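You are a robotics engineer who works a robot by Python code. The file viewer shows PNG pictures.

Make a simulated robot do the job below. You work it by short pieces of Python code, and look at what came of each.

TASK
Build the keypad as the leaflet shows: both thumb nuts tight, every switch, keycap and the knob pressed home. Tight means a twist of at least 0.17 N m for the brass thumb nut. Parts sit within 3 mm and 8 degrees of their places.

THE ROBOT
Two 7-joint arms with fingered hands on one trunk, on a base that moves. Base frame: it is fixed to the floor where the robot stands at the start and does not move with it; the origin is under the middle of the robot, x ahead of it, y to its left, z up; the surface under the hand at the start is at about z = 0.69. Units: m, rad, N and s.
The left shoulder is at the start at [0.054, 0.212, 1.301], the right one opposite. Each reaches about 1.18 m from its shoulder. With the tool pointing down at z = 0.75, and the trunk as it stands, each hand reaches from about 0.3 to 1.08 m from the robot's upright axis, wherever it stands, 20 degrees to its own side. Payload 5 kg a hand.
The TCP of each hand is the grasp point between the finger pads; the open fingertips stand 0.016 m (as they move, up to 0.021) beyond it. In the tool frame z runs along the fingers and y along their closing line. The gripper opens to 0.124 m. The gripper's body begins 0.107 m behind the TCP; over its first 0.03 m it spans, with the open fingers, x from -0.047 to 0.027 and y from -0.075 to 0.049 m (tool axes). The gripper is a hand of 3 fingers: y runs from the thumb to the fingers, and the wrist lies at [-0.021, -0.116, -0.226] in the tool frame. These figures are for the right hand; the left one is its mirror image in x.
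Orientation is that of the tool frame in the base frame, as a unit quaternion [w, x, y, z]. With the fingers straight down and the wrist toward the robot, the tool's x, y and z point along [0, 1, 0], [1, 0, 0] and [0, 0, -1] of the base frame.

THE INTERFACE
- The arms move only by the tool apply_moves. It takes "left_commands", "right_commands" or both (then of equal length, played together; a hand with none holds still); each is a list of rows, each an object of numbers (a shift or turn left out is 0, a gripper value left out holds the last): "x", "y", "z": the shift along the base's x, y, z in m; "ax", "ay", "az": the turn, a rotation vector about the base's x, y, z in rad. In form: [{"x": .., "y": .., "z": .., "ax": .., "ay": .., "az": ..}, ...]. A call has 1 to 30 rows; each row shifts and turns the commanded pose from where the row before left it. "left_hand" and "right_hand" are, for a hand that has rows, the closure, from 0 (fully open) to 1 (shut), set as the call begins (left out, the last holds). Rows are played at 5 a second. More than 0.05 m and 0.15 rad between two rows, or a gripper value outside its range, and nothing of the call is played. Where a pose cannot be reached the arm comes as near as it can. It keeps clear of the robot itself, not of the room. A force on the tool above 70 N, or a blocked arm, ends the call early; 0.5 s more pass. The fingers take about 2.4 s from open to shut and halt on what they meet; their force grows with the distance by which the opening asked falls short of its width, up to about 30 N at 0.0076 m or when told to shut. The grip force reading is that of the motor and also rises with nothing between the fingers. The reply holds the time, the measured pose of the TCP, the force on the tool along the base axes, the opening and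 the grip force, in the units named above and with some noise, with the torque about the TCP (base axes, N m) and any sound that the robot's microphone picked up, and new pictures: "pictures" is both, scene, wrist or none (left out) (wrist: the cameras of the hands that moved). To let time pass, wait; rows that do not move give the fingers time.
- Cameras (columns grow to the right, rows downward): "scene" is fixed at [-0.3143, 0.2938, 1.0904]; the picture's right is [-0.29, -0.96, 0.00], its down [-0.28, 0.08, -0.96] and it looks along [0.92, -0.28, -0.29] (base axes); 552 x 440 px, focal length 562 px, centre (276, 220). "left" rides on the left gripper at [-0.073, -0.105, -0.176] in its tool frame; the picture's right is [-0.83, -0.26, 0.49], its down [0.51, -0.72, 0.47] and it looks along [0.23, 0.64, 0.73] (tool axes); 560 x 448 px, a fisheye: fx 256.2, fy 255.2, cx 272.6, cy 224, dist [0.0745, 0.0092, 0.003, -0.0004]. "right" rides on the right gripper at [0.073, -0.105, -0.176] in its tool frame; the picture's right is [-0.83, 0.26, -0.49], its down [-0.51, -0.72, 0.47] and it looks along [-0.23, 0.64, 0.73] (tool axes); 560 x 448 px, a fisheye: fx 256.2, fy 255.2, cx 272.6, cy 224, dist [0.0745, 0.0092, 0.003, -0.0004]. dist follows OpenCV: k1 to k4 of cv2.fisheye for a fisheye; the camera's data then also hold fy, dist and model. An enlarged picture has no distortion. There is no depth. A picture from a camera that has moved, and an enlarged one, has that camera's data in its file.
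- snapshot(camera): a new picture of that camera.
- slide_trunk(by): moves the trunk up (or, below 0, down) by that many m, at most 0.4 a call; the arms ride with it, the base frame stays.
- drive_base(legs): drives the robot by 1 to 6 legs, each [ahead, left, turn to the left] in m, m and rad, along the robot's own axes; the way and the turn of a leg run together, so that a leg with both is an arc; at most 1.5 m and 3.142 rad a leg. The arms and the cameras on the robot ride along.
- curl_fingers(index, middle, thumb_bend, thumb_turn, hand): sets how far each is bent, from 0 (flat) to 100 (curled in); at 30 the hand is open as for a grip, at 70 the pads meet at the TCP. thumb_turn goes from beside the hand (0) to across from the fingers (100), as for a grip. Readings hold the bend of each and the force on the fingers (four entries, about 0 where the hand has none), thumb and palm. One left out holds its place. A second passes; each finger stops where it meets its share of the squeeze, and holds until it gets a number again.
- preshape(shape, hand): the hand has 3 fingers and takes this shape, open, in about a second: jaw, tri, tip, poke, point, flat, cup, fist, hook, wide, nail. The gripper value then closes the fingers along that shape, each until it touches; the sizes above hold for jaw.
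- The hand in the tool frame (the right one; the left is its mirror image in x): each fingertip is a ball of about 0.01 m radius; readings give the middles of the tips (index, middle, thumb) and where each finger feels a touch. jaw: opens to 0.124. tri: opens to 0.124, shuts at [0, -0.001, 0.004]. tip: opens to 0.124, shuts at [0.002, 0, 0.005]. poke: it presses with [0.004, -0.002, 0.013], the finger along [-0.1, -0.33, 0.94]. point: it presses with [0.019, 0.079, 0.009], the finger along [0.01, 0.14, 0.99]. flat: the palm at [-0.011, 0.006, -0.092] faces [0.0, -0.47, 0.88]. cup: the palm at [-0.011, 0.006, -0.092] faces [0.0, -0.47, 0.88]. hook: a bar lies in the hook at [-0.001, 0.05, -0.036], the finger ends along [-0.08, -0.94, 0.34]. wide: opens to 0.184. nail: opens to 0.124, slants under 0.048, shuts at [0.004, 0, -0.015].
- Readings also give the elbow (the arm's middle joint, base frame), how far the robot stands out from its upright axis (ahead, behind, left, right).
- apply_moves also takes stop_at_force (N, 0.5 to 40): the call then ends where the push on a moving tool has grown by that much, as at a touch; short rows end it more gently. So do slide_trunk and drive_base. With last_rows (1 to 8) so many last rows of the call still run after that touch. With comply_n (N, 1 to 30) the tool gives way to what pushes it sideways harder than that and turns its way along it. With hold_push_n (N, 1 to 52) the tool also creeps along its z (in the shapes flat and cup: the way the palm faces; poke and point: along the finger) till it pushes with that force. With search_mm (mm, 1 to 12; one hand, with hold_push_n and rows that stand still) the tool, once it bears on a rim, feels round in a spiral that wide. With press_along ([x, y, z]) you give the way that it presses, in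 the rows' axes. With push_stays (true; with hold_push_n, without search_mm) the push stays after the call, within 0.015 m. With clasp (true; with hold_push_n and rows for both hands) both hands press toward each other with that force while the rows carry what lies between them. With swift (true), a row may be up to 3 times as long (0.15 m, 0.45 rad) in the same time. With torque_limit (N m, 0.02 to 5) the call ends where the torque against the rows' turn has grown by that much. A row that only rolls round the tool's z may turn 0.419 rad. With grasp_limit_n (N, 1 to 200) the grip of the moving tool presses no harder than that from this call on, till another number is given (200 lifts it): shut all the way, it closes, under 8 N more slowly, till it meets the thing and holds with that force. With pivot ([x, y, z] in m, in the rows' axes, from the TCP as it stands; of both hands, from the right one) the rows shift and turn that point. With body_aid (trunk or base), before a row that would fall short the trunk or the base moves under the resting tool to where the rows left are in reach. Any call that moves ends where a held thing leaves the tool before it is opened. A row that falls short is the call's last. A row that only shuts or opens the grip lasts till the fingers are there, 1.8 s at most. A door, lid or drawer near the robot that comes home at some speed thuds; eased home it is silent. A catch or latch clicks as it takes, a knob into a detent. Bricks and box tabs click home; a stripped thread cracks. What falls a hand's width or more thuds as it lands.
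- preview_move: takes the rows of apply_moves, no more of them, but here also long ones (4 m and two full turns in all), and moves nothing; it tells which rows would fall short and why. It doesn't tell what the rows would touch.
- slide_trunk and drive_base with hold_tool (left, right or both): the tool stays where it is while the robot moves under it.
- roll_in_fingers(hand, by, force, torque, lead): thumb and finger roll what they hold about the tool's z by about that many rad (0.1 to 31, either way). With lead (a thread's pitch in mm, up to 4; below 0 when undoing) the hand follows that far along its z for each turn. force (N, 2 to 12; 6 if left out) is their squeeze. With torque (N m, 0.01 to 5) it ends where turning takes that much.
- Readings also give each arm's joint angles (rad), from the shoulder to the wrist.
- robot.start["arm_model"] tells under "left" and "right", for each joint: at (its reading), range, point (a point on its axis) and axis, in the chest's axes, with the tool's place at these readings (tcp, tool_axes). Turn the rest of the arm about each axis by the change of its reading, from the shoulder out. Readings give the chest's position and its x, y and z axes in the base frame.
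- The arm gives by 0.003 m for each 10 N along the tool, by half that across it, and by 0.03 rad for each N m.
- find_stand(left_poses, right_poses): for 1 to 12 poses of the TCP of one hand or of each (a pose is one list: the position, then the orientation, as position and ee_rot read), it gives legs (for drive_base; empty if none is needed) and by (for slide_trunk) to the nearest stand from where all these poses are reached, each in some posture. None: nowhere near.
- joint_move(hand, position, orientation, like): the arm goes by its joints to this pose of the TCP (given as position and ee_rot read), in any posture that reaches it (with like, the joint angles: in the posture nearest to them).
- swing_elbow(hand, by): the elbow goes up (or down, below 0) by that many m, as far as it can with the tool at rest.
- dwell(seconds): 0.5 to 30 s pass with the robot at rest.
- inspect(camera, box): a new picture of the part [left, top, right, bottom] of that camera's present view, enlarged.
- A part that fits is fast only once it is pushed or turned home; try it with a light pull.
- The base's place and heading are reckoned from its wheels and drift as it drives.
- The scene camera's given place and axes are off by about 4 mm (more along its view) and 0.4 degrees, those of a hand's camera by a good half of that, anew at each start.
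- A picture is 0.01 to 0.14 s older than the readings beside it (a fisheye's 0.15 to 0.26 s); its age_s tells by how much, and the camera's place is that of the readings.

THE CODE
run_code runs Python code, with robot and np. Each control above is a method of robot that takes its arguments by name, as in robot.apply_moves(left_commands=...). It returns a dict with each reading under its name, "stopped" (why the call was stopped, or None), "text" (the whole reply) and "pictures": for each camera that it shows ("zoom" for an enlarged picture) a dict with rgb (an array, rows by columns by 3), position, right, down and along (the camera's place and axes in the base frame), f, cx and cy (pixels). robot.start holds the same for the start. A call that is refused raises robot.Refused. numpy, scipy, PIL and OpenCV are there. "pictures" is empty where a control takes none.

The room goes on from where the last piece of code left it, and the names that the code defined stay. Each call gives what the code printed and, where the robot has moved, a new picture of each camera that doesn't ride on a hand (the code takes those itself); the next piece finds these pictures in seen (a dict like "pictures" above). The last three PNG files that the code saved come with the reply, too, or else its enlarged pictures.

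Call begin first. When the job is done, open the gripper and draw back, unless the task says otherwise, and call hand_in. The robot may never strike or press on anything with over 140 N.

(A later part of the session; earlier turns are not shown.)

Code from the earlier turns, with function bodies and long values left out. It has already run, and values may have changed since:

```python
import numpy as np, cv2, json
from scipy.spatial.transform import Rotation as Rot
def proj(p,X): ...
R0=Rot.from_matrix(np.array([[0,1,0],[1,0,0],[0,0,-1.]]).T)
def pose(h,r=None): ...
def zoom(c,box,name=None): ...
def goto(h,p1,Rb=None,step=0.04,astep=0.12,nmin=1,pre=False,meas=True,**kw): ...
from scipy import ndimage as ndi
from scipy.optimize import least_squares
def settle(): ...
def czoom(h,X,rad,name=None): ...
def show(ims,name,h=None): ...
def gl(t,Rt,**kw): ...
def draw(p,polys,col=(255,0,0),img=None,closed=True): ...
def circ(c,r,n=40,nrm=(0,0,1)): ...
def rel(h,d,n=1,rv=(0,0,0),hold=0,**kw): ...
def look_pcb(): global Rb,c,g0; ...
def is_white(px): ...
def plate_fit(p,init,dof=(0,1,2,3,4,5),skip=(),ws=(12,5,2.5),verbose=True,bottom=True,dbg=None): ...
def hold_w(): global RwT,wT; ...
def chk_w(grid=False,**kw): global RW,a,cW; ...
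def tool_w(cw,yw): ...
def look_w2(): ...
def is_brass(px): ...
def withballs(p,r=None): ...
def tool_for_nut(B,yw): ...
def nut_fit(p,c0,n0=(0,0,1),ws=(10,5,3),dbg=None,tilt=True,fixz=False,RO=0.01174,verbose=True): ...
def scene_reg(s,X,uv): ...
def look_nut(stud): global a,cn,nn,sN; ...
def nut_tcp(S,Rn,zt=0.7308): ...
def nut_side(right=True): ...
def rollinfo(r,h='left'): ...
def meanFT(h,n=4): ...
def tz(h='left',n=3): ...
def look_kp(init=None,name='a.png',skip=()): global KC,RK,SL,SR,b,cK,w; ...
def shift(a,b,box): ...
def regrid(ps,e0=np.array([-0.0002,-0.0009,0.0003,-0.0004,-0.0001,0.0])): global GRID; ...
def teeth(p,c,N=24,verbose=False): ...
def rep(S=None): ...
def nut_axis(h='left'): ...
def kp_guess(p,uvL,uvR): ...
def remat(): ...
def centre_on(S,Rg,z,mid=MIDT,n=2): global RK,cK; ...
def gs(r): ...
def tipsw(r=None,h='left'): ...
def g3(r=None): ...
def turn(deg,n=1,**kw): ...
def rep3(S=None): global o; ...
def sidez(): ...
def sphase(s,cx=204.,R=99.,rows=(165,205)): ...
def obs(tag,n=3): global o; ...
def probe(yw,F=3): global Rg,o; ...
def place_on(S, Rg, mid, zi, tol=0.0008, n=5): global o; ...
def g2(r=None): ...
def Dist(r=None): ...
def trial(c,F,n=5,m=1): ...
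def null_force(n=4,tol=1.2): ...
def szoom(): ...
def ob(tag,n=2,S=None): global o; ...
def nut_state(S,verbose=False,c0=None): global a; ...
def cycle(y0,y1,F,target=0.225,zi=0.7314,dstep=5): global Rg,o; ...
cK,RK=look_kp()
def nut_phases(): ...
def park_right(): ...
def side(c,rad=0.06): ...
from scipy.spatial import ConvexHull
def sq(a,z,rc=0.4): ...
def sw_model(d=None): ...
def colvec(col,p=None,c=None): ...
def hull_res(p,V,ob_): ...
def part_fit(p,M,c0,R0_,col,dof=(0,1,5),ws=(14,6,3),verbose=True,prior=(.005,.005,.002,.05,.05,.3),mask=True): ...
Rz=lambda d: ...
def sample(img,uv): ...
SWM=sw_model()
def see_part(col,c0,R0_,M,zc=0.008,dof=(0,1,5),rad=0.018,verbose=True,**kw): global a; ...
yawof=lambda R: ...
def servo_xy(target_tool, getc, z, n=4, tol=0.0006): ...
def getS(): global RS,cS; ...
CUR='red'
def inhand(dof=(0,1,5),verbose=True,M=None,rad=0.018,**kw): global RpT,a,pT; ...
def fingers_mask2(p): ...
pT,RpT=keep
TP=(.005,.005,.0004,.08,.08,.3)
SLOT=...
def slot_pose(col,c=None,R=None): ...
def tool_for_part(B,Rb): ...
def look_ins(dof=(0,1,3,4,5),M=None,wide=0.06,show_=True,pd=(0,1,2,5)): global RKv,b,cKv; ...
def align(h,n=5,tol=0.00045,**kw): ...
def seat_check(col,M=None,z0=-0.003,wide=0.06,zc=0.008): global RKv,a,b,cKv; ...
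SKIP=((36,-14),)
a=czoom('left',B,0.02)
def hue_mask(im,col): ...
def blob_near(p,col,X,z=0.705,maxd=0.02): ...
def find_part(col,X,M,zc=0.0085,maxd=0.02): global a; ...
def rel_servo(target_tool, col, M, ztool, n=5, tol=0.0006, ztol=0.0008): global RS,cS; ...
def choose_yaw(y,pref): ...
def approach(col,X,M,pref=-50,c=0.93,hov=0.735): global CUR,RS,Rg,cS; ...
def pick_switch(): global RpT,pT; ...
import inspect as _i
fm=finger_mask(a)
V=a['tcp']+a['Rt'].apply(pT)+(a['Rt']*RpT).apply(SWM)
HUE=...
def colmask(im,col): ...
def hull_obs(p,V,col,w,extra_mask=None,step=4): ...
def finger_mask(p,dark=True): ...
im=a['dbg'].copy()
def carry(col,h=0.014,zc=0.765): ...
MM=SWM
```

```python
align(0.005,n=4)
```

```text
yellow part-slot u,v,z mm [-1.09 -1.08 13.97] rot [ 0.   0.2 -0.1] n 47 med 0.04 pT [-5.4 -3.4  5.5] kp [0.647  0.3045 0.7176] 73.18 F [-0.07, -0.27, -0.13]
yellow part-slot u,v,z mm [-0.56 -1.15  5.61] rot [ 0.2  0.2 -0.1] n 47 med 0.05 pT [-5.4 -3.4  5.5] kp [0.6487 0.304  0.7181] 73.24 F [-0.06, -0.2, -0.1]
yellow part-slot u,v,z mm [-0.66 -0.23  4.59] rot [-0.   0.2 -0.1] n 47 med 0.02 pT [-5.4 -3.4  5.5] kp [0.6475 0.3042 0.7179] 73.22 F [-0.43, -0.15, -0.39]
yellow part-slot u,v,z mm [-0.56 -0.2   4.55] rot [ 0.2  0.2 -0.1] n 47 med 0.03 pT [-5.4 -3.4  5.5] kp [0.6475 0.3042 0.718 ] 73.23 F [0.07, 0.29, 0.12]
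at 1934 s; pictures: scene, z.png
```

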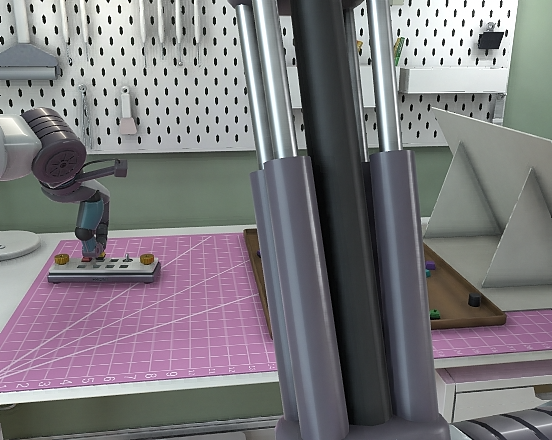

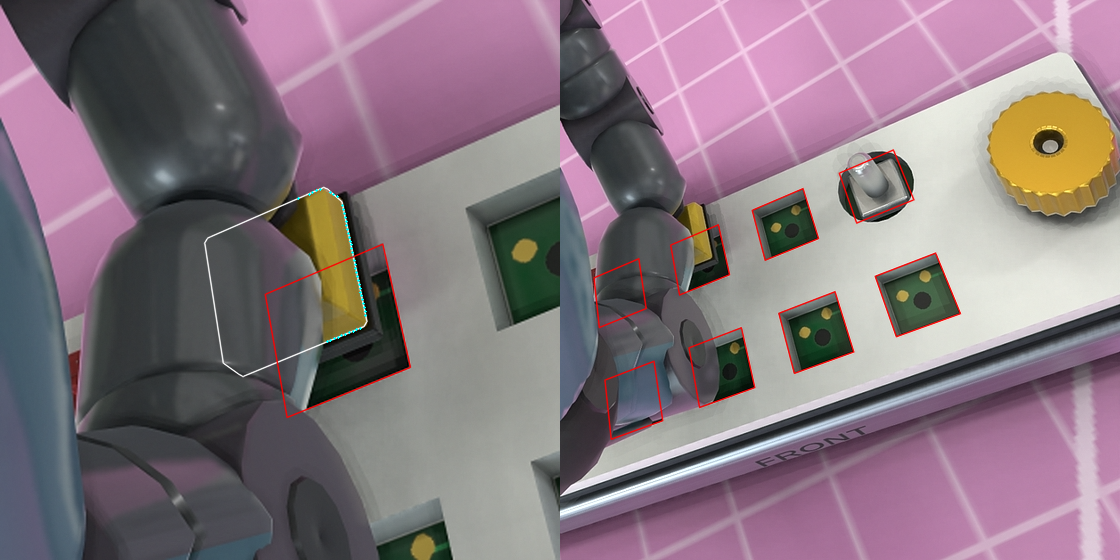

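```python
def heard(r):
    t=r['text']; k=t.find('heard'); return t[k:k+40].split('\n')[0] if k>=0 else ''
def descend(n=8,dz=0.0015,Fmax=5,du=(0,0)):
    for i in range(n):
        d=np.array([0,0,-dz])+(RK.apply([du[0],du[1],0]) if i==0 else 0)
        r=rel('left',d,1,hold=2); F=r.get('left_mean force') or r['left_wrist_force']
        print('z %.4f'%r['left_position'][2],'D %.1f'%(Dist(r)*1000),'F',F,'ff',r['left_finger forces'][0],r['left_finger forces'][4],heard(r))
        if 'snap' in heard(r) or 'click' in heard(r) or np.abs(F).max()>Fmax: break
    return r
r=descend(4,du=(0.0004,0.0001)); z=czoom('left',slot_pose(CUR)[0]+[0,0,0.005],0.02); show([z],'z.png')
```

```text
z 0.7271 D 20.6 F [-0.03, 0.28, 0.24] ff 2.5 2.5 
z 0.7245 D 20.6 F [0.45, -0.11, 0.33] ff 2.5 2.4 
z 0.7228 D 17.3 F [-0.27, 0.53, 0.96] ff 1.2 1.4 
z 0.7226 D 17.3 F [-0.14, 0.96, 0.96] ff 1.2 2.2
at 1937 s; pictures: scene, z.png
```

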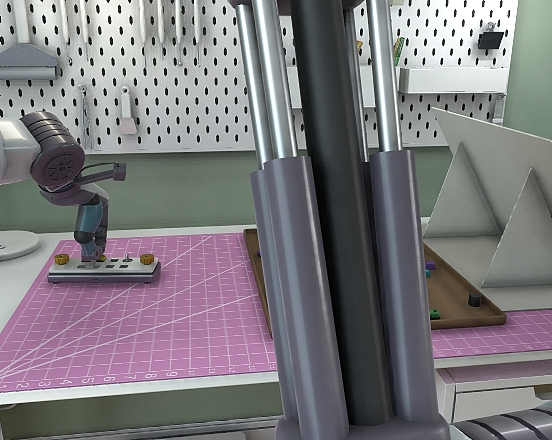

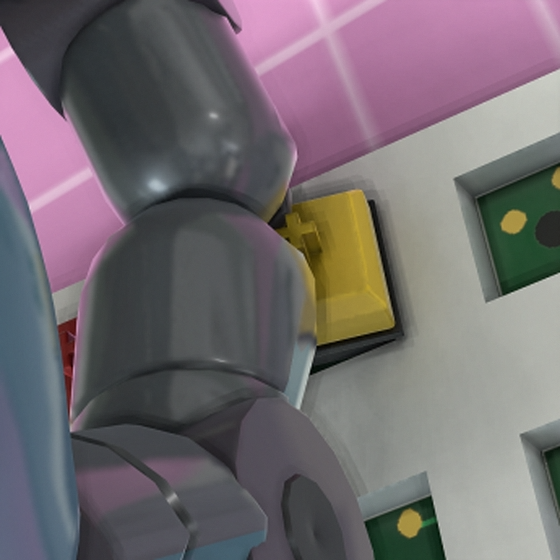

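```python
z0_=z
r=rel('left',[0,0,0.008],4,hold=1); print(*g2())
r=rel('left',RK.apply([0.012,0,0.003]),2,hold=1)
B,Rb=slot_pose(CUR,cKv,RKv)
a=czoom('left',B+[0,0,0.006],0.02); withballs(a)
c,R=part_fit(a,SWM,B+[0,0,-0.001],Rb,CUR,dof=(0,1,2,5),ws=(25,12,5,3),prior=(.002,.002,.003,.1,.1,.4))
c,R=part_fit(a,SWM,c,R,CUR,dof=(0,1,2,3,4,5),ws=(5,3),prior=(.002,.002,.003,.1,.1,.4))
print((RKv.inv().apply(c-B)*1000).round(2),np.degrees((R*Rb.inv()).as_rotvec()).round(1))
u=proj(seen['scene'],B)[0]; s=zoom('scene',[u[0]-22,u[1]-22,u[0]+18,u[1]+10]); show([a['dbg'],s],'z.png')
```

```text
D 17.2 x [-6.2, -3.6] z [746.4, 747.1] ff 1.6 1.8 gf 2.6 F [0.9, -0.6, 0.5] None Tz 0.0
few edges 5
yellow n 5 med 2.75 c [0.6644 0.3116 0.717 ] ypr [-16.8   0.    0. ] tool [-18.5  -4.3  17.3]
few edges 4
yellow n 4 med 2.38 c [0.6644 0.3116 0.717 ] ypr [-16.8   0.    0. ] tool [-18.5  -4.3  17.3]
[ 0.  0. -1.] [0. 0. 0.]
at 1939 s; pictures: scene, z.png
```

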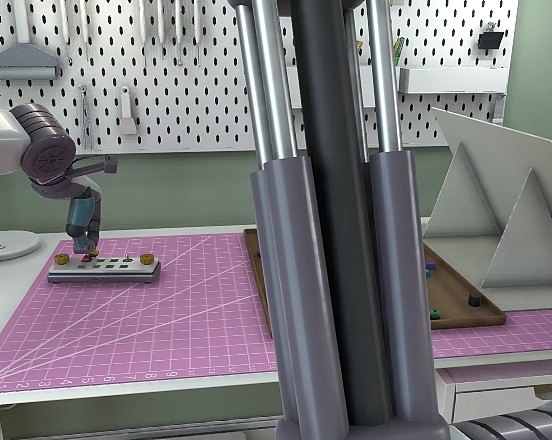

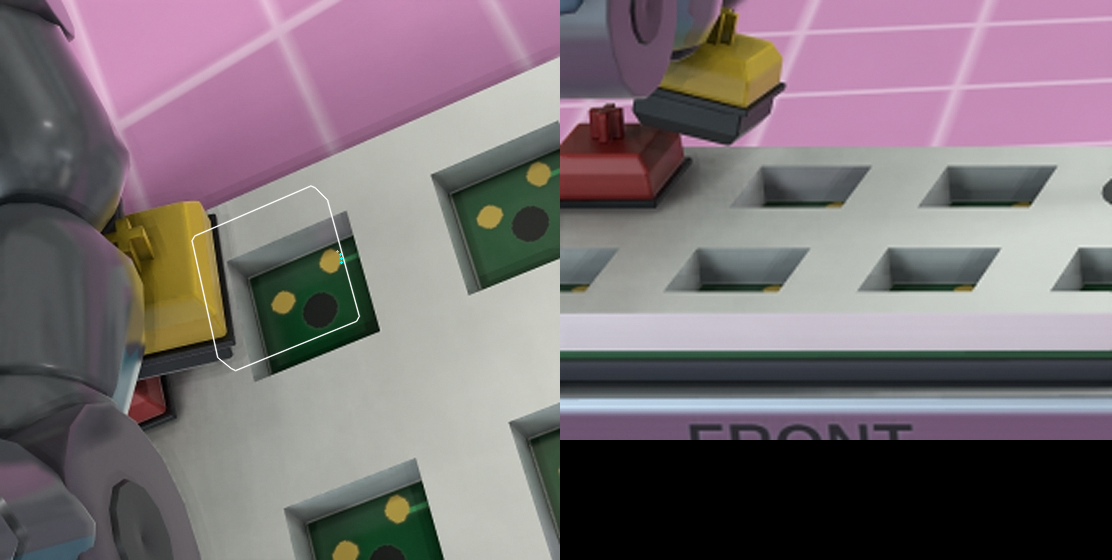

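```python
r=rel('left',RK.apply([-0.014,0,0.0]),4,hold=1); print(*g2())
pos,Rt=pose('left')
a=czoom('left',pos+[0,0,0.0],0.02); withballs(a)
best=[]
for dy in(-20,-10,0):
  for dx in (-0.004,):
    c0=a['tcp']+a['Rt'].apply(pT+[dx,0,0.001]); R0s=Rz(dy)*a['Rt']*RpT
    c,R=part_fit(a,SWM,c0,R0s,CUR,dof=(0,1,5),ws=(30,15,6),verbose=False)
    c,R=part_fit(a,SWM,c,R,CUR,dof=(0,1,2,3,4,5),ws=(8,5,3),prior=(.005,.005,.002,.3,.3,.4)); best.append((a['n']/(0.3+a['med']),c,R,a['dbg']))
_,c,R,dbg=max(best,key=lambda q:q[0])
u=proj(seen['scene'],B)[0]; s=zoom('scene',[u[0]-18,u[1]-22,u[0]+14,u[1]+6]); show([dbg,s],'z.png')
print((RKv.inv().apply(c-B)*1000).round(2),np.degrees((R*Rb.inv()).as_rotvec()).round(1))
```

```text
D 17.2 x [-6.2, -3.6] z [749.5, 750.2] ff 1.6 1.6 gf 3.3 F [0.1, 0.4, -0.6] None Tz -0.02
yellow n 59 med 0.08 c [0.6616 0.3105 0.7278] ypr [-18.    7.2  13.2] tool [-6.4 -4.2  6.5]
yellow n 59 med 0.08 c [0.6614 0.3105 0.7279] ypr [-18.    7.4  13.4] tool [-6.4 -4.3  6.4]
yellow n 59 med 0.05 c [0.6615 0.3105 0.7278] ypr [-18.1   7.3  13.2] tool [-6.4 -4.2  6.5]
[-1.87  2.42  9.78] [14.7  2.9 -2.1]
at 1940 s; pictures: scene, z.png
```

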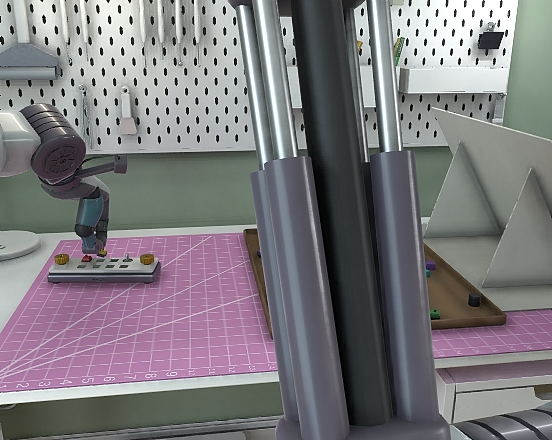

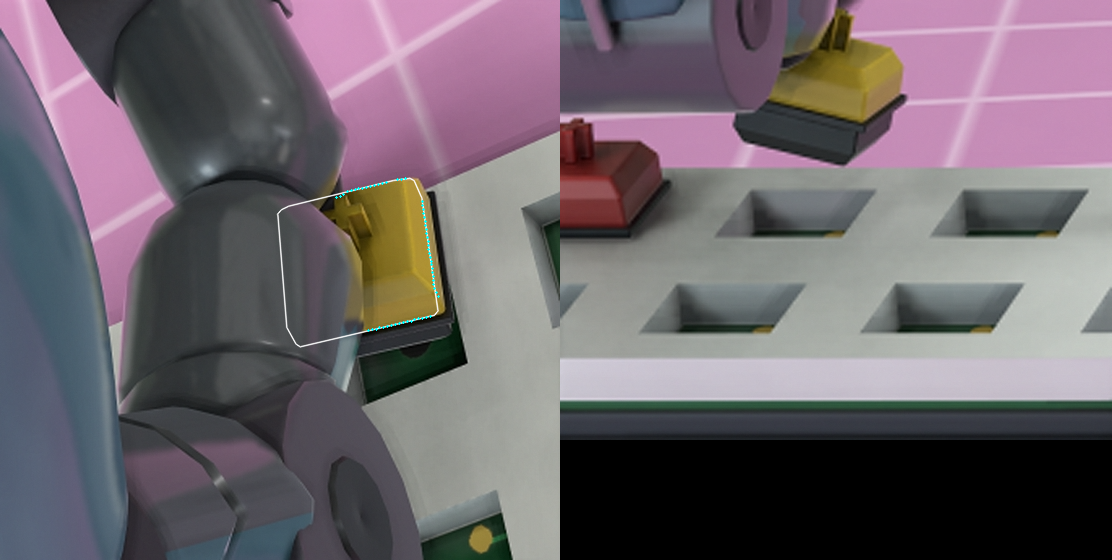

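```python
def scene_pic(X,half=(17,14),dz=0.006,cal=True):
    u=proj(seen['scene'],np.array(X)+[0,0,dz])[0]; s=zoom('scene',[u[0]-half[0],u[1]-half[1],u[0]+half[0],u[1]+half[1]])
    if cal: s['position']=np.array(s['position'])-SOFF
    return s
def cal_scene(c=None,R=None,skip=None):
    global SOFF
    c=cKv if c is None else c; R=RKv if R is None else R
    u=proj(seen['scene'],c)[0]; s=zoom('scene',[u[0]-40,u[1]-25,u[0]+40,u[1]+20])
    c1,R1=plate_fit(s,(c,R),dof=(1,2),bottom=False,skip=SKIP if skip is None else skip,ws=(14,8,4,2.5)); SOFF=c1-c; print('scene offset',(SOFF*1000).round(2))
    s['position']=np.array(s['position'])-SOFF
    return draw(s,[[c+R.apply([u/1e3+a_*0.0071,v/1e3+b_*0.0071,0]) for a_,b_ in[(1,1),(1,-1),(-1,-1),(-1,1)]] for u,v in SLOT.values()])
def multi_fit(ps,M,c0,R0_,col,dof=(0,1,2,3,4,5),ws=(20,10,5,3),prior=(.005,.005,.005,.3,.3,.3),verbose=True):
    x=np.zeros(6); dof=list(dof); Vf=lambda y:c0+y[:3]+(Rot.from_rotvec(y[3:])*R0_).apply(M); fms=[finger_mask(p) for p in ps]
    for w in ws:
        obs=[hull_obs(p,Vf(x),col,w,fm) for p,fm in zip(ps,fms)]
        def g(z):
            y=x.copy(); y[dof]=z; return np.concatenate([hull_res(p,Vf(y),o) for p,o in zip(ps,obs) if len(o[0])]+[y/prior])
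        x[dof]=least_squares(g,x[dof],x_scale=np.array([.001]*3+[.01]*3)[dof],loss='cauchy',f_scale=max(0.5,w/5)).x
    c=c0+x[:3]; Rb=Rot.from_rotvec(x[3:])*R0_; V=Vf(x)
    for p,o in zip(ps,obs):
        im=np.ascontiguousarray(p['rgb'].copy()); uv=proj(p,V); im=draw(p,[V[ConvexHull(uv).vertices]],(255,255,255),im)
        for q in o[2]: cv2.circle(im,(int(q[0]),int(q[1])),1,(0,255,255),-1)
        p['dbg']=im; p['n']=len(o[0]); p['med']=np.median(np.abs(hull_res(p,V,o))) if len(o[0]) else 9
    if verbose: print(col,'n',[p['n'] for p in ps],'med',[round(float(p['med']),2) for p in ps],'c',c.round(4),'ypr',Rb.as_euler('ZYX',degrees=True).round(1))
    return c,Rb
b=czoom('left',B+RK.apply([-0.03,0.012,0]),0.06); cKv,RKv=plate_fit(b,(cK,RK),dof=(0,1,5),bottom=False,skip=SKIP,verbose=False,ws=(16,8,4)); cKv,RKv=plate_fit(b,(cKv,RKv),dof=(0,1,2,5),bottom=False,skip=SKIP,ws=(4,2.5))
im0=cal_scene(); B,Rb=slot_pose(CUR,cKv,RKv)
a=czoom('left',c+[0,0,0.008],0.018); withballs(a); s=scene_pic(c)
c,R=multi_fit([a,s],SWM,c,R,CUR); c,R=multi_fit([a,s],SWM,c,R,CUR,ws=(10,5,3))
print((RKv.inv().apply(c-B)*1000).round(2),np.degrees((R*Rb.inv()).as_rotvec()).round(1))
show([a['dbg'],s['dbg'],im0],'z.png')
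```

```text
plate n 106 med 0.05 c [0.6477 0.3049 0.7177] ypr [73.24  0.    0.  ]
plate n 10 med 0.64 c [0.6477 0.3088 0.7182] ypr [73.24  0.    0.  ]
scene offset [0.   3.95 0.5 ]
yellow n [60, 2] med [0.03, 0.5] c [0.6611 0.3105 0.7284] ypr [-17.8   7.7  13.3]
yellow n [60, 2] med [0.03, 0.5] c [0.6611 0.3105 0.7283] ypr [-17.8   7.7  13.3]
[-2.81  2.77 10.63] [15.   3.4 -2. ]
at 1940 s; pictures: z.png
```

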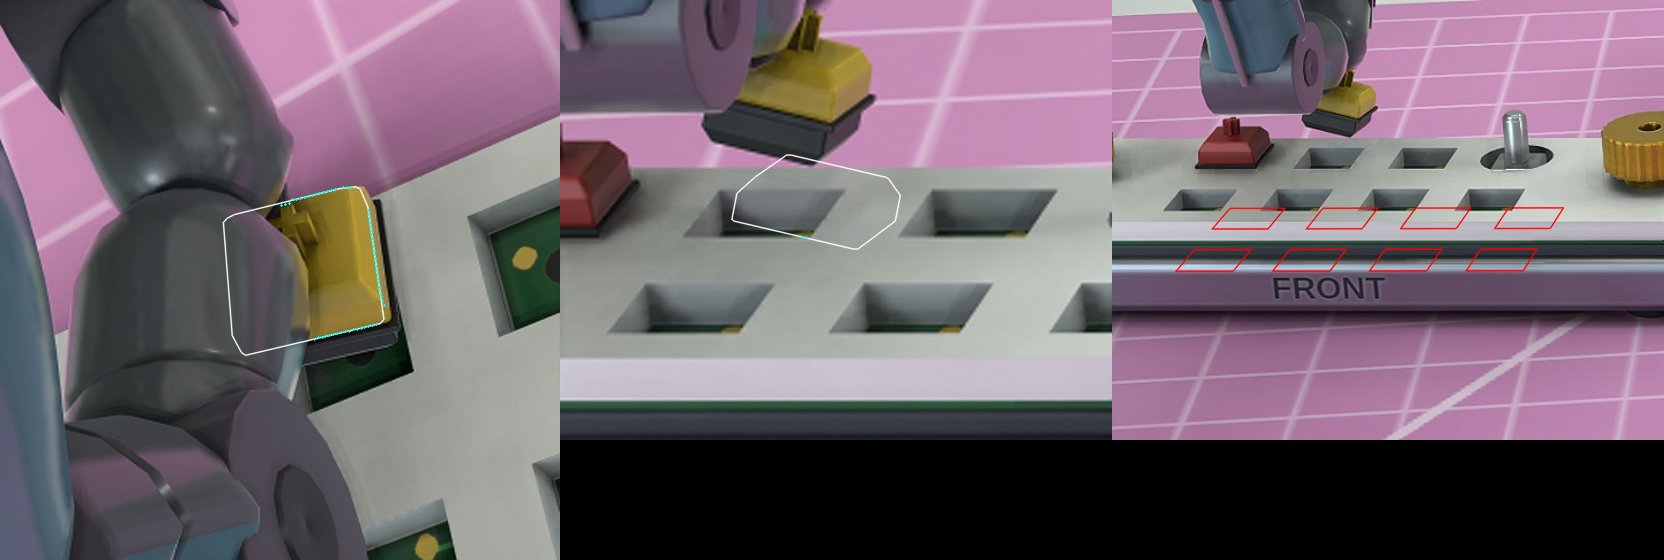

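```python
def cal_scene(c=None,R=None,skip=None,ws=(10,6,4,2.5)):
    global SOFF
    c=cKv if c is None else c; R=RKv if R is None else R
    u=proj(seen['scene'],c+SOFF)[0]; s=zoom('scene',[u[0]-40,u[1]-25,u[0]+40,u[1]+20])
    c1,R1=plate_fit(s,(c+SOFF,R),dof=(1,2),bottom=False,skip=SKIP if skip is None else skip,ws=ws); SOFF=c1-c; print('scene offset',(SOFF*1000).round(2))
    s['position']=np.array(s['position'])-SOFF
    return draw(s,[[c+R.apply([u/1e3+a_*0.0071,v/1e3+b_*0.0071,0]) for a_,b_ in[(1,1),(1,-1),(-1,-1),(-1,1)]] for u,v in SLOT.values()])
def scene_pic(X,half=(17,14),dz=0.004):
    u=proj(seen['scene'],np.array(X)+SOFF+[0,0,dz])[0]; s=zoom('scene',[u[0]-half[0],u[1]-half[1],u[0]+half[0],u[1]+half[1]])
    s['position']=np.array(s['position'])-SOFF
    return s
SOFF=np.array([0,0.0075,0.0158]); im0=cal_scene(); s=scene_pic(c)
c,R=multi_fit([a,s],SWM,c,R,CUR); c,R=multi_fit([a,s],SWM,c,R,CUR,ws=(10,5,3))
print((RKv.inv().apply(c-B)*1000).round(2),np.degrees((R*Rb.inv()).as_rotvec()).round(1))
show([a['dbg'],s['dbg'],im0],'z.png')
```

```text
plate n 84 med 0.25 c [0.6477 0.3105 0.7345] ypr [73.24  0.    0.  ]
scene offset [ 0.    5.55 16.8 ]
yellow n [58, 37] med [0.25, 0.27] c [0.6621 0.3106 0.7274] ypr [-18.5   5.8  13.5]
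yellow n [58, 37] med [0.24, 0.24] c [0.6621 0.3106 0.7274] ypr [-18.6   5.8  13.5]
[-2.44  1.88  9.68] [14.6  1.4 -2.5]
at 1940 s; pictures: z.png
```

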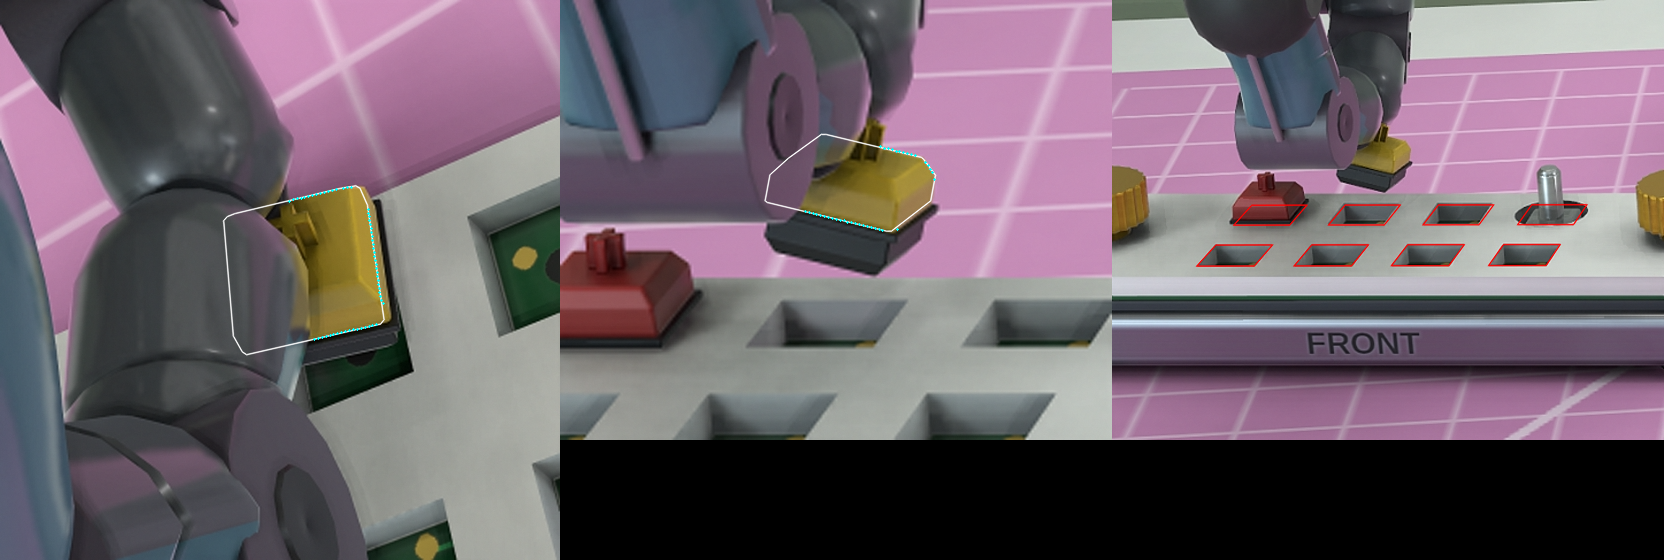

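```python
cr=lambda im:cv2.resize(np.ascontiguousarray(im[160:380,250:430]),None,fx=3,fy=3,interpolation=cv2.INTER_CUBIC)
m=(np.dstack([colmask(a['rgb'],'yellow')]*3)*255).astype(np.uint8)
show([cr(a['rgb']),cr(m),cr(a['dbg'])],'z.png')
print(a['rgb'][260,368:398:2].tolist())
```

```text
[[170, 143, 52], [171, 143, 52], [173, 145, 53], [169, 142, 59], [163, 138, 75], [158, 135, 77], [143, 122, 63], [136, 121, 82], [17, 13, 4], [22, 21, 20], [23, 23, 21], [110, 110, 107], [127, 128, 124], [134, 135, 130], [132, 133, 128]]
at 1940 s; pictures: z.png
```

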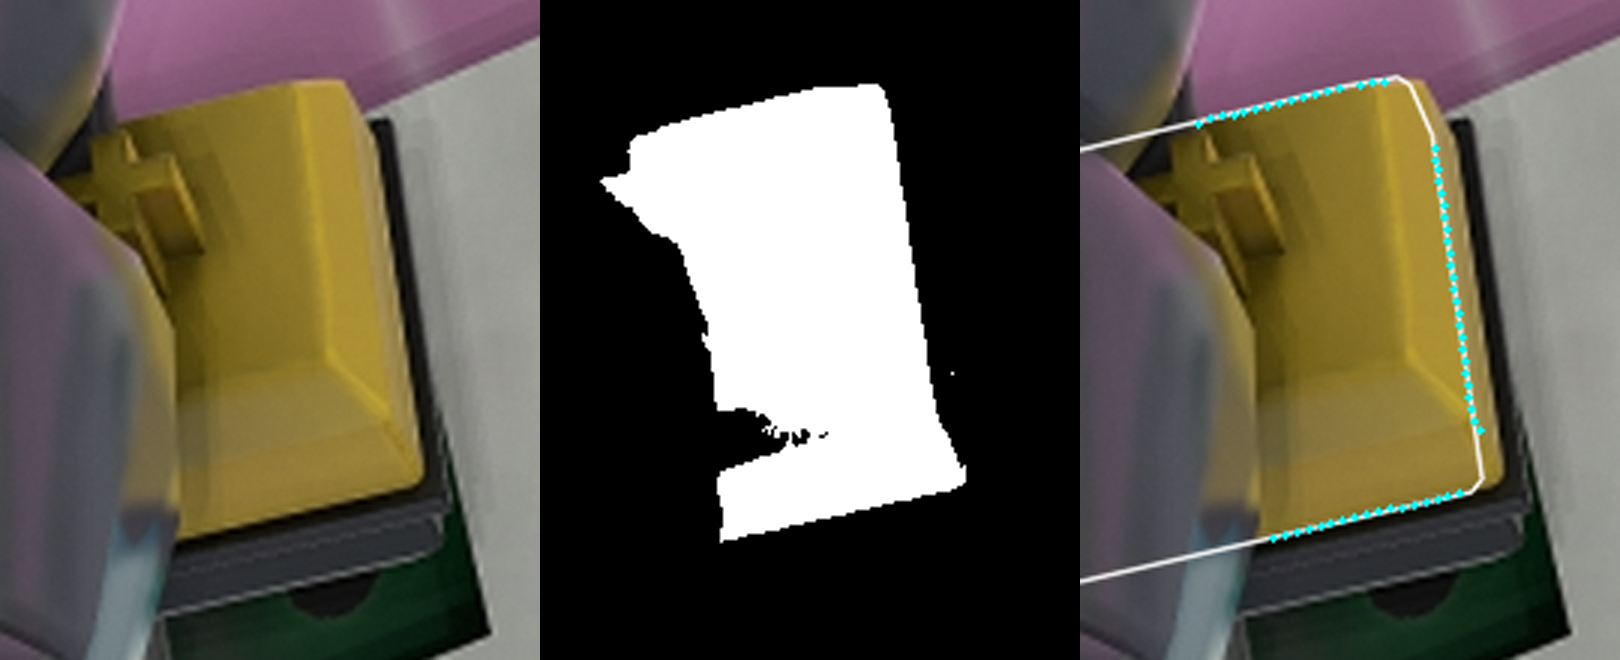

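```python
HUE={'red':(0,14,.38),'yellow':(50,10,.28),'teal':(181,22,.22),'purple':(270,22,.25),'orange':(22,10,.63),'green':(125,30,.22),'blue':(225,20,.33)}
def clr(p):
    for k in [k for k in p if k.startswith('_lin')]: del p[k]
    return p
clr(a); clr(s)
c,R=multi_fit([a,s],SWM,c,R,CUR); c,R=multi_fit([a,s],SWM,c,R,CUR,ws=(10,5,3))
print((RKv.inv().apply(c-B)*1000).round(2),np.degrees((R*Rb.inv()).as_rotvec()).round(1), 'tool',(a['Rt'].inv().apply(c-a['tcp'])*1000).round(1))
BASE=np.array(sq(7.8,6.0)+sq(7.8,5.0)+sq(7.0,4.9)+sq(7.0,2)+sq(6,0))/1000
ims=[]
for p in(a,s):
    im=p['dbg'].copy()
    for hw,z_ in[(7.8,5.0),(6.9,0)]: im=draw(p,[c+R.apply(np.array([[hw,hw,z_],[hw,-hw,z_],[-hw,-hw,z_],[-hw,hw,z_]])/1000)],(255,0,0),im)
    ims.append(im)
show(ims,'z.png')
```

```text
yellow n [68, 35] med [0.21, 0.22] c [0.6618 0.3099 0.7272] ypr [-18.6   5.8  13.5]
yellow n [68, 35] med [0.22, 0.19] c [0.6618 0.3099 0.7272] ypr [-18.6   5.8  13.4]
[-3.16  1.91  9.5 ] [14.6  1.5 -2.6] tool [-7.  -3.9  7.1]
at 1940 s; pictures: z.png
```

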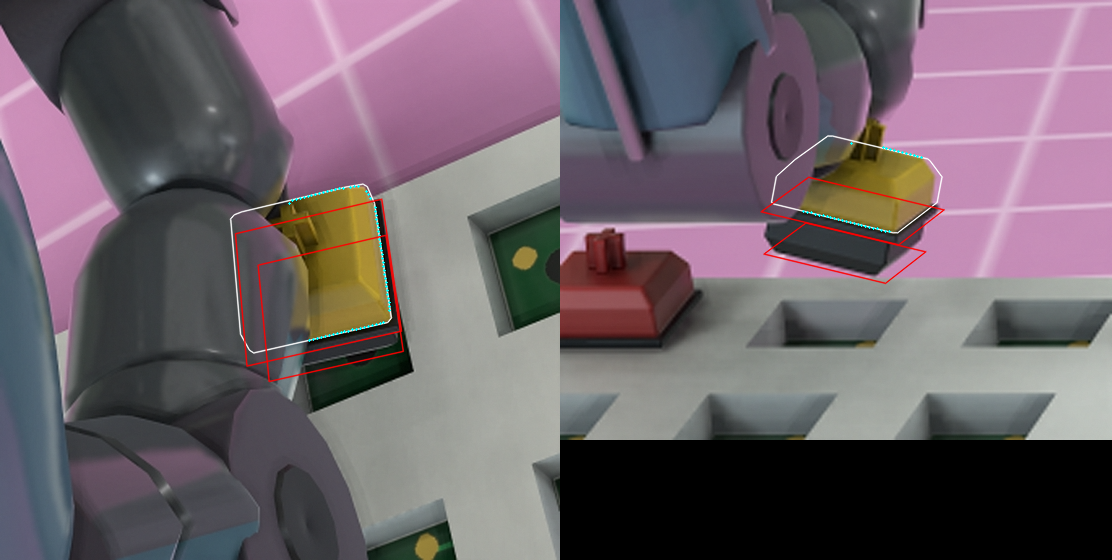

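```python
Br,Rr=slot_pose('red',cKv,RKv); s2=scene_pic((Br+B)/2,half=(17,12),dz=0.003)
c2,R2=multi_fit([s2],SWM,Br+[0,0,-0.005],Rr,'red',dof=(1,2),ws=(12,6,3)); print((RKv.inv().apply(c2-Br)*1000).round(2))
sqs=[[cKv+RKv.apply([u/1e3+a_*0.0071,v/1e3+b_*0.0071,0]) for a_,b_ in[(1,1),(1,-1),(-1,-1),(-1,1)]] for u,v in SLOT.values()]
i1=draw(s2,sqs[1:],img=s2['dbg']); i2=draw(a,sqs)
show([cv2.resize(i1,None,fx=1.6,fy=1.6,interpolation=cv2.INTER_CUBIC),cv2.resize(i2[100:500,200:560],None,fx=1.8,fy=1.8,interpolation=cv2.INTER_CUBIC)],'z.png')
```

```text
red n [62] med [0.37] c [0.6715 0.3357 0.7132] ypr [-16.8   0.    0. ]
[ 0.34  0.1  -4.48]
at 1940 s; pictures: z.png
```

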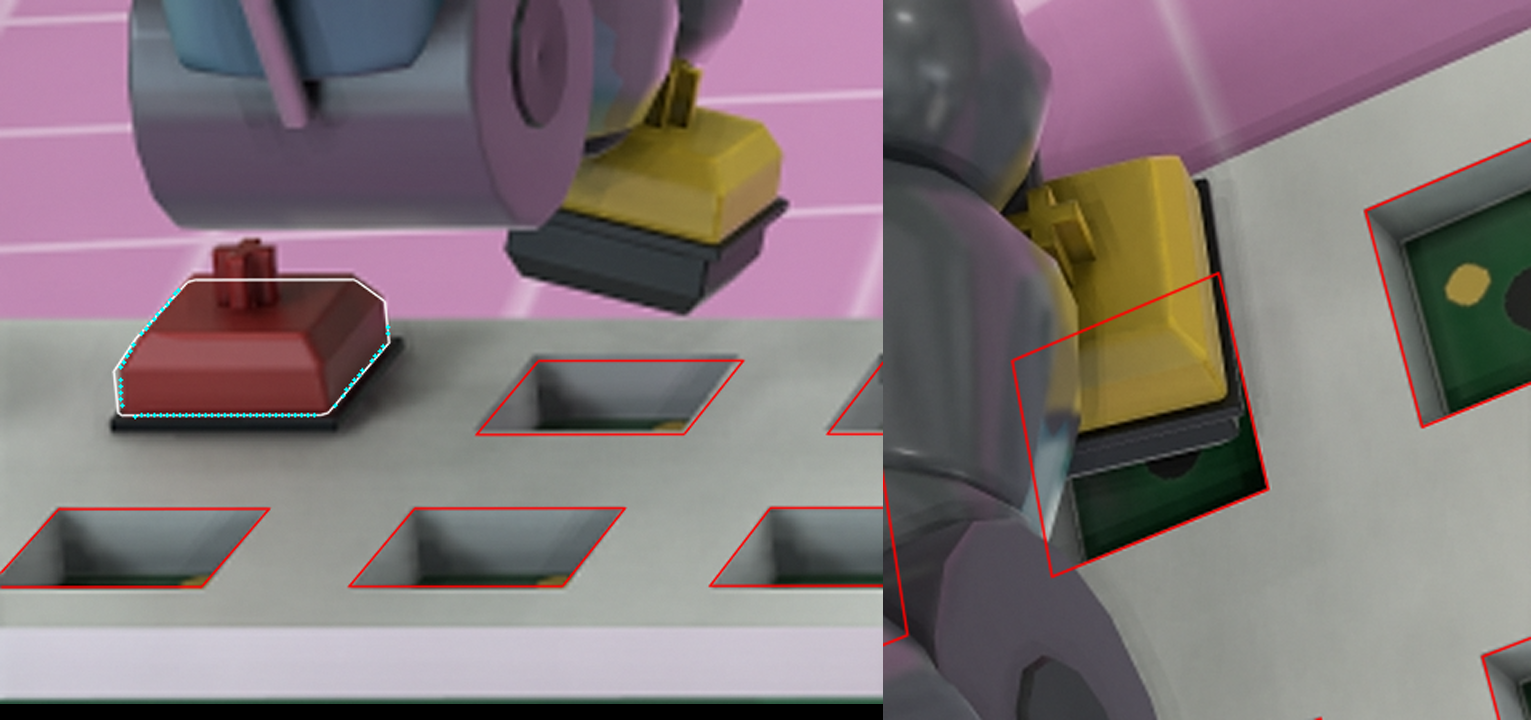

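```python
P_S=np.array(seen['scene']['position']); v0=cKv-P_S; v1=cKv+SOFF-P_S
ax=np.cross(v1,v0); RSC=Rot.from_rotvec(ax/np.linalg.norm(ax)*np.arccos(v0@v1/np.linalg.norm(v0)/np.linalg.norm(v1)))
def sfix(s,ck=None):
    for k in('right','down','along'): s[k]=RSC.apply(np.array(s[k]))
    s['position']=np.array(s['position'])+(SREL+(cKv if ck is None else ck)-CK0); return s
SREL=np.zeros(3); CK0=cKv.copy()
def scene_pic(X,half=(17,14),dz=0.004):
    n=sfix(dict(seen['scene'])); u=proj(n,np.array(X)+[0,0,dz])[0]
    return sfix(zoom('scene',[u[0]-half[0],u[1]-half[1],u[0]+half[0],u[1]+half[1]]))
def cal_scene(ws=(8,4,2.5),v=True):
    global SREL
    s=scene_pic(cKv,(40,22),0); c1,R1=plate_fit(s,(cKv,RKv),dof=(1,2),bottom=False,skip=SKIP,ws=ws,verbose=v); SREL=SREL-(c1-cKv); s['position']=s['position']-(c1-cKv)
    if v: print('SREL',(SREL*1000).round(2))
    return s
s0=cal_scene(); s0=cal_scene()
s2=scene_pic((Br+B)/2,half=(17,12),dz=0.003)
c2,R2=multi_fit([s2],SWM,Br+[0,0,-0.005],Rr,'red',dof=(1,2),ws=(12,6,3)); print((RKv.inv().apply(c2-Br)*1000).round(2))
def plate_now(B,wide=0.06):
    global b,cKv,RKv
    b=czoom('left',B+RK.apply([-0.03 if SLOT[CUR][0]>-20 else -0.005,0.012 if SLOT[CUR][1]<0 else -0.008,0]),wide); cKv,RKv=plate_fit(b,(cK,RK),dof=(0,1,5),bottom=False,skip=SKIP,verbose=False,ws=(16,8,4))
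    cKv,RKv=plate_fit(b,(cKv,RKv),dof=(0,1,2,5),bottom=False,skip=SKIP,verbose=False,ws=(4,2.5))
def look2(M=None,ws=(14,7,4,3),show_=True,zc=0.008,prior=(.003,.003,.003,.2,.2,.2),rad=0.018):
    global a,s,pT,RpT
    M=MM if M is None else M
    r=settle(); B,Rb=slot_pose(CUR); plate_now(B); B,Rb=slot_pose(CUR,cKv,RKv); pos,Rt=pose('left')
    a=czoom('left',pos+Rt.apply(pT)+[0,0,zc],rad); withballs(a); c=a['tcp']+a['Rt'].apply(pT); s=scene_pic(c,dz=zc*0.6)
    c,R=multi_fit([a,s],M,c,a['Rt']*RpT,CUR,ws=ws,prior=prior,verbose=False)
    pT=a['Rt'].inv().apply(c-a['tcp']); RpT=a['Rt'].inv()*R
    e=RKv.inv().apply(c-B); rr=np.degrees((R*Rb.inv()).as_rotvec())
    print(CUR,'uvz',(e*1000).round(2),'rot',rr.round(1),'n',a['n'],s['n'],'med %.2f %.2f'%(a['med'],s['med']),'pT',(pT*1000).round(1),'kp',cKv.round(4),'%.2f'%yawof(RKv),'F',r['left_mean force'],'D %.1f'%(Dist()*1000))
    if show_:
        sq_=[B+RKv.apply([a_*0.0071,b_*0.0071,0]) for a_,b_ in[(1,1),(1,-1),(-1,-1),(-1,1)]]
        show([draw(a,[sq_],img=a['dbg']),draw(s,[sq_],img=s['dbg'])],'z.png')
    return B-c,Rb*R.inv()
pT=a['Rt'].inv().apply(c-a['tcp']); RpT=a['Rt'].inv()*R
d,dR=look2(); pos,Rt=pose('left')
rel('left',d*[1,1,0]+[0,0,-0.002],6,rv=dR.as_rotvec(),pivot=list(Rt.apply(pT)))
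d,dR=look2()
```

```text
plate n 83 med 0.22 c [0.6477 0.3049 0.7179] ypr [73.24  0.    0.  ]
SREL [ 0.   -0.03 -0.23]
plate n 85 med 0.22 c [0.6477 0.3049 0.7177] ypr [73.24  0.    0.  ]
SREL [ 0.   -0.03 -0.23]
red n [64] med [0.37] c [0.6715 0.3357 0.7128] ypr [-16.8   0.    0. ]
[ 0.33  0.1  -4.93]
yellow uvz [-2.72  2.23  9.05] rot [14.4  2.  -2.4] n 69 38 med 0.23 0.18 pT [-7.1 -4.1  6.9] kp [0.6477 0.3045 0.7183] 73.24 F [0.24, 0.26, -0.03] D 17.2
yellow uvz [ 0.59 -2.64  6.27] rot [ 0.4 -3.8 -1.9] n 62 43 med 0.13 0.34 pT [-6.9 -3.2  7.6] kp [0.6474 0.304  0.7179] 73.17 F [-0.08, 0.17, -0.41] D 17.7
at 1943 s; pictures: scene, z.png
```

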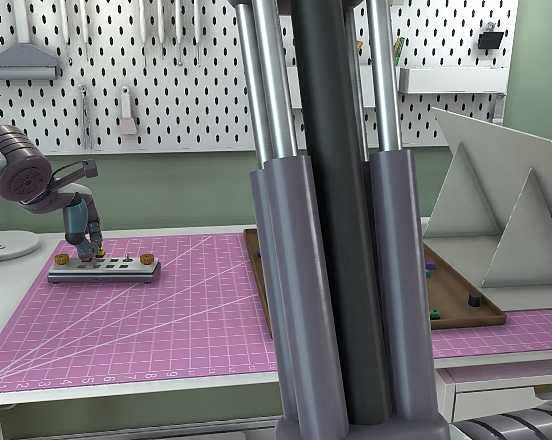

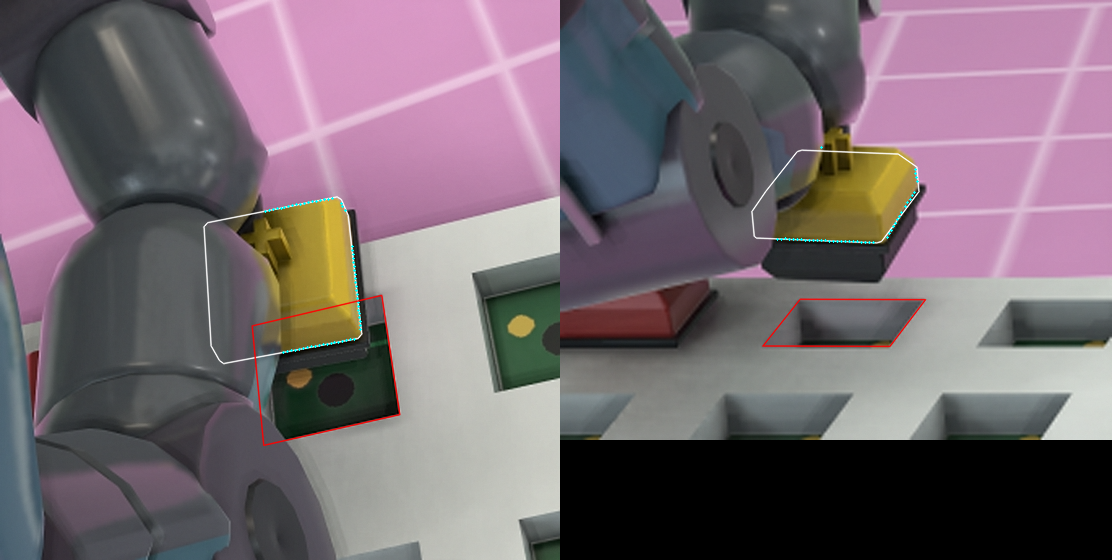

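```python
HUE_T=dict(HUE)
HUE_K={'red':(0,16,.35),'yellow':(45,18,.22),'teal':(185,30,.18),'purple':(268,24,.22),'orange':(22,16,.35),'green':(120,45,.15),'blue':(228,24,.3)}
HUE=HUE_K
SWM_old=SWM; SWM=np.array(sq(7.02,6.0)+sq(7.02,9.1)+sq(5.8,11.2))/1000; MM=SWM
print(s['rgb'][140:165:2,310].tolist())
d,dR=look2(); d,dR=look2(ws=(6,4,3))
```

```text
[[196, 141, 182], [193, 141, 182], [219, 177, 209], [187, 159, 144], [131, 111, 45], [136, 117, 40], [139, 120, 42], [140, 120, 41], [145, 125, 43], [149, 129, 44], [150, 130, 44], [151, 132, 44], [152, 132, 44]]
yellow uvz [-0.01 -2.87  6.76] rot [-0.7 -8.4 -0.7] n 70 60 med 0.18 0.41 pT [-7.7 -2.9  7.1] kp [0.6473 0.3039 0.7179] 73.28 F [0.41, 0.26, -0.27] D 17.7
yellow uvz [-0.   -2.93  6.79] rot [-0.6 -8.5 -0.6] n 69 60 med 0.18 0.56 pT [-7.6 -2.9  7.2] kp [0.6475 0.304  0.7179] 73.18 F [0.05, 0.04, 0.09] D 17.7
at 1944 s; pictures: scene, z.png
```

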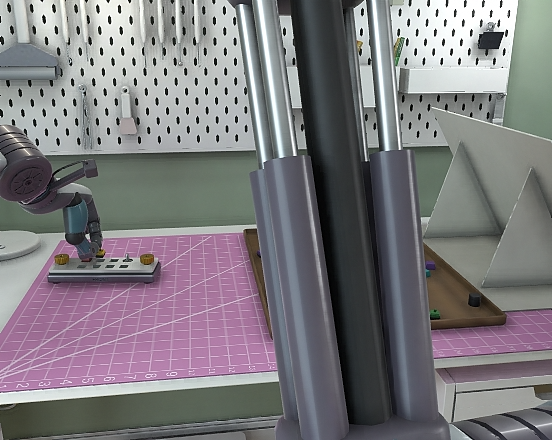

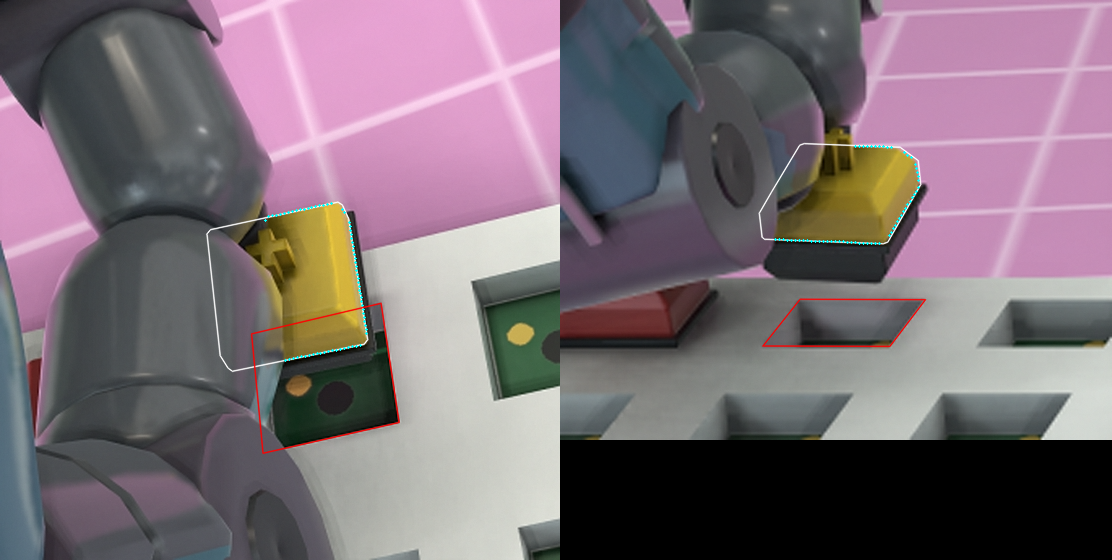

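```python
def big(im,box,f): return cv2.resize(np.ascontiguousarray(im[box[1]:box[3],box[0]:box[2]]),None,fx=f,fy=f,interpolation=cv2.INTER_CUBIC)
c=a['tcp']+a['Rt'].apply(pT); R=a['Rt']*RpT
ims=[]
for p in(a,s):
    im=p['dbg'].copy()
    for hw,z_ in[(7.8,5.0),(7.8,6.0)]: im=draw(p,[c+R.apply(np.array([[hw,hw,z_],[hw,-hw,z_],[-hw,-hw,z_],[-hw,hw,z_]])/1000)],(255,0,0),im)
    ims.append(im)
show([big(s['rgb'],(190,110,390,300),3),big(ims[1],(190,110,390,300),3),big(ims[0],(240,190,400,390),3)],'z.png')
```

```text
at 1944 s; pictures: z.png
```

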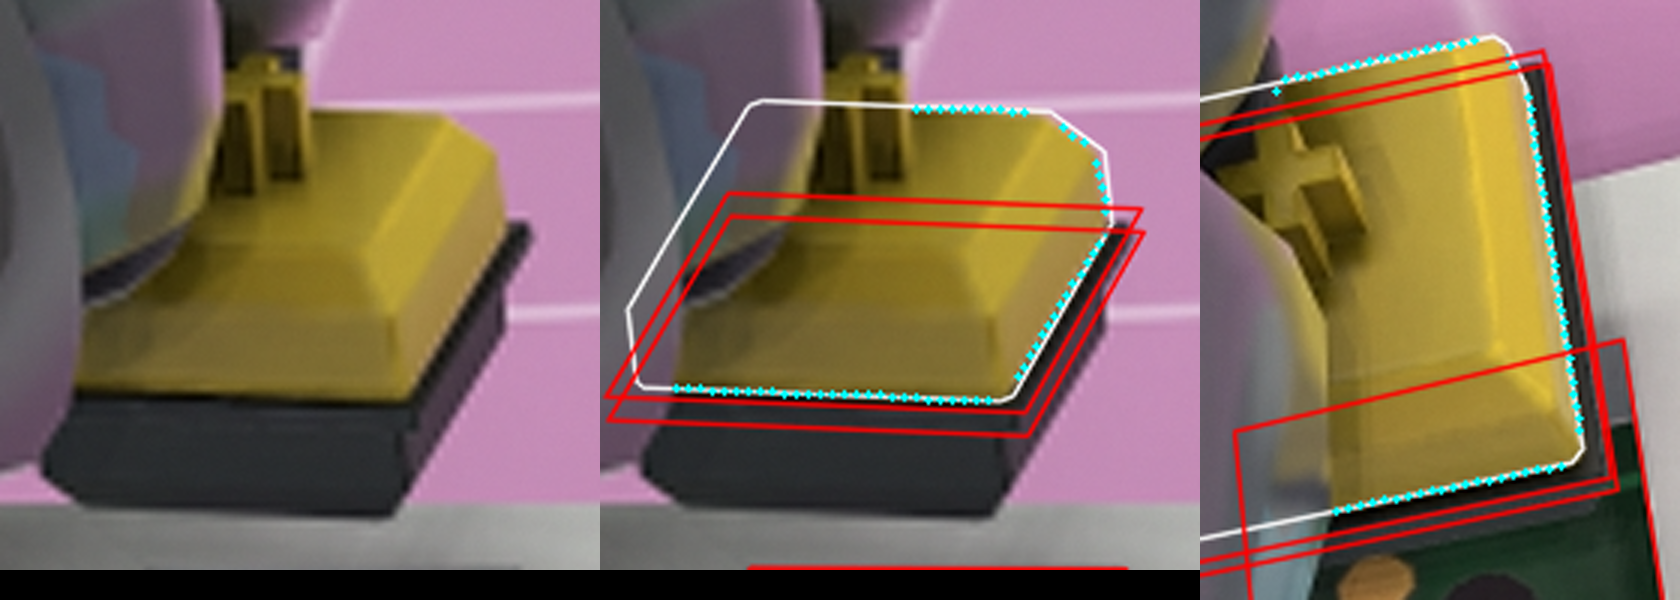

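```python
def align2(h,n=4,tol=0.0005,rtol=(0.03,0.03,0.015),gain=0.9,**kw):
    for i in range(n):
        d,dR=look2(**kw); d=d+[0,0,h]; rv=dR.as_rotvec()
        if min(a['n'],s['n'])<12 or np.abs(d).max()>0.015 or np.abs(rv).max()>0.3: print('fit doubtful'); break
        rv=np.where(np.abs(rv)>rtol,rv*gain,0)
        if (np.abs(d[:2]).max()<tol and abs(d[2])<0.0009 and not rv.any()) or i==n-1: break
        pos,Rt=pose('left')
        rel('left',d*(0.85 if np.abs(d).max()<0.002 else 1),max(1,int(np.abs(d).max()/0.004)+1,int(np.abs(rv).max()/0.04)+1),rv=rv,pivot=list(Rt.apply(pT)))
    return d
align2(0.0055)
```

```text
yellow uvz [ 0.02 -2.94  6.81] rot [-0.5 -8.4 -0.6] n 69 60 med 0.18 0.49 pT [-7.6 -2.9  7.2] kp [0.6476 0.304  0.7179] 73.18 F [0.07, 0.15, 0.1] D 17.7
yellow uvz [-0.68  1.76  5.64] rot [-0.5 -0.3 -0.3] n 72 59 med 0.21 0.21 pT [-7.6 -3.   7.1] kp [0.6481 0.3042 0.7176] 73.24 F [-0.27, 0.05, -0.29] D 17.7
yellow uvz [-0.47 -1.04  5.58] rot [-0.8 -0.2 -0.3] n 71 58 med 0.18 0.26 pT [-7.6 -2.9  7.4] kp [0.6479 0.3036 0.7181] 73.22 F [0.18, 0.29, 0.15] D 17.7
yellow uvz [-0.53 -0.88  5.86] rot [0.5 2.4 8.9] n 68 55 med 0.20 0.25 pT [-7.6 -3.   7. ] kp [0.6478 0.3037 0.7181] 73.22 F [-0.36, -0.31, 0.19] D 17.4
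at 1948 s; pictures: scene, z.png
```

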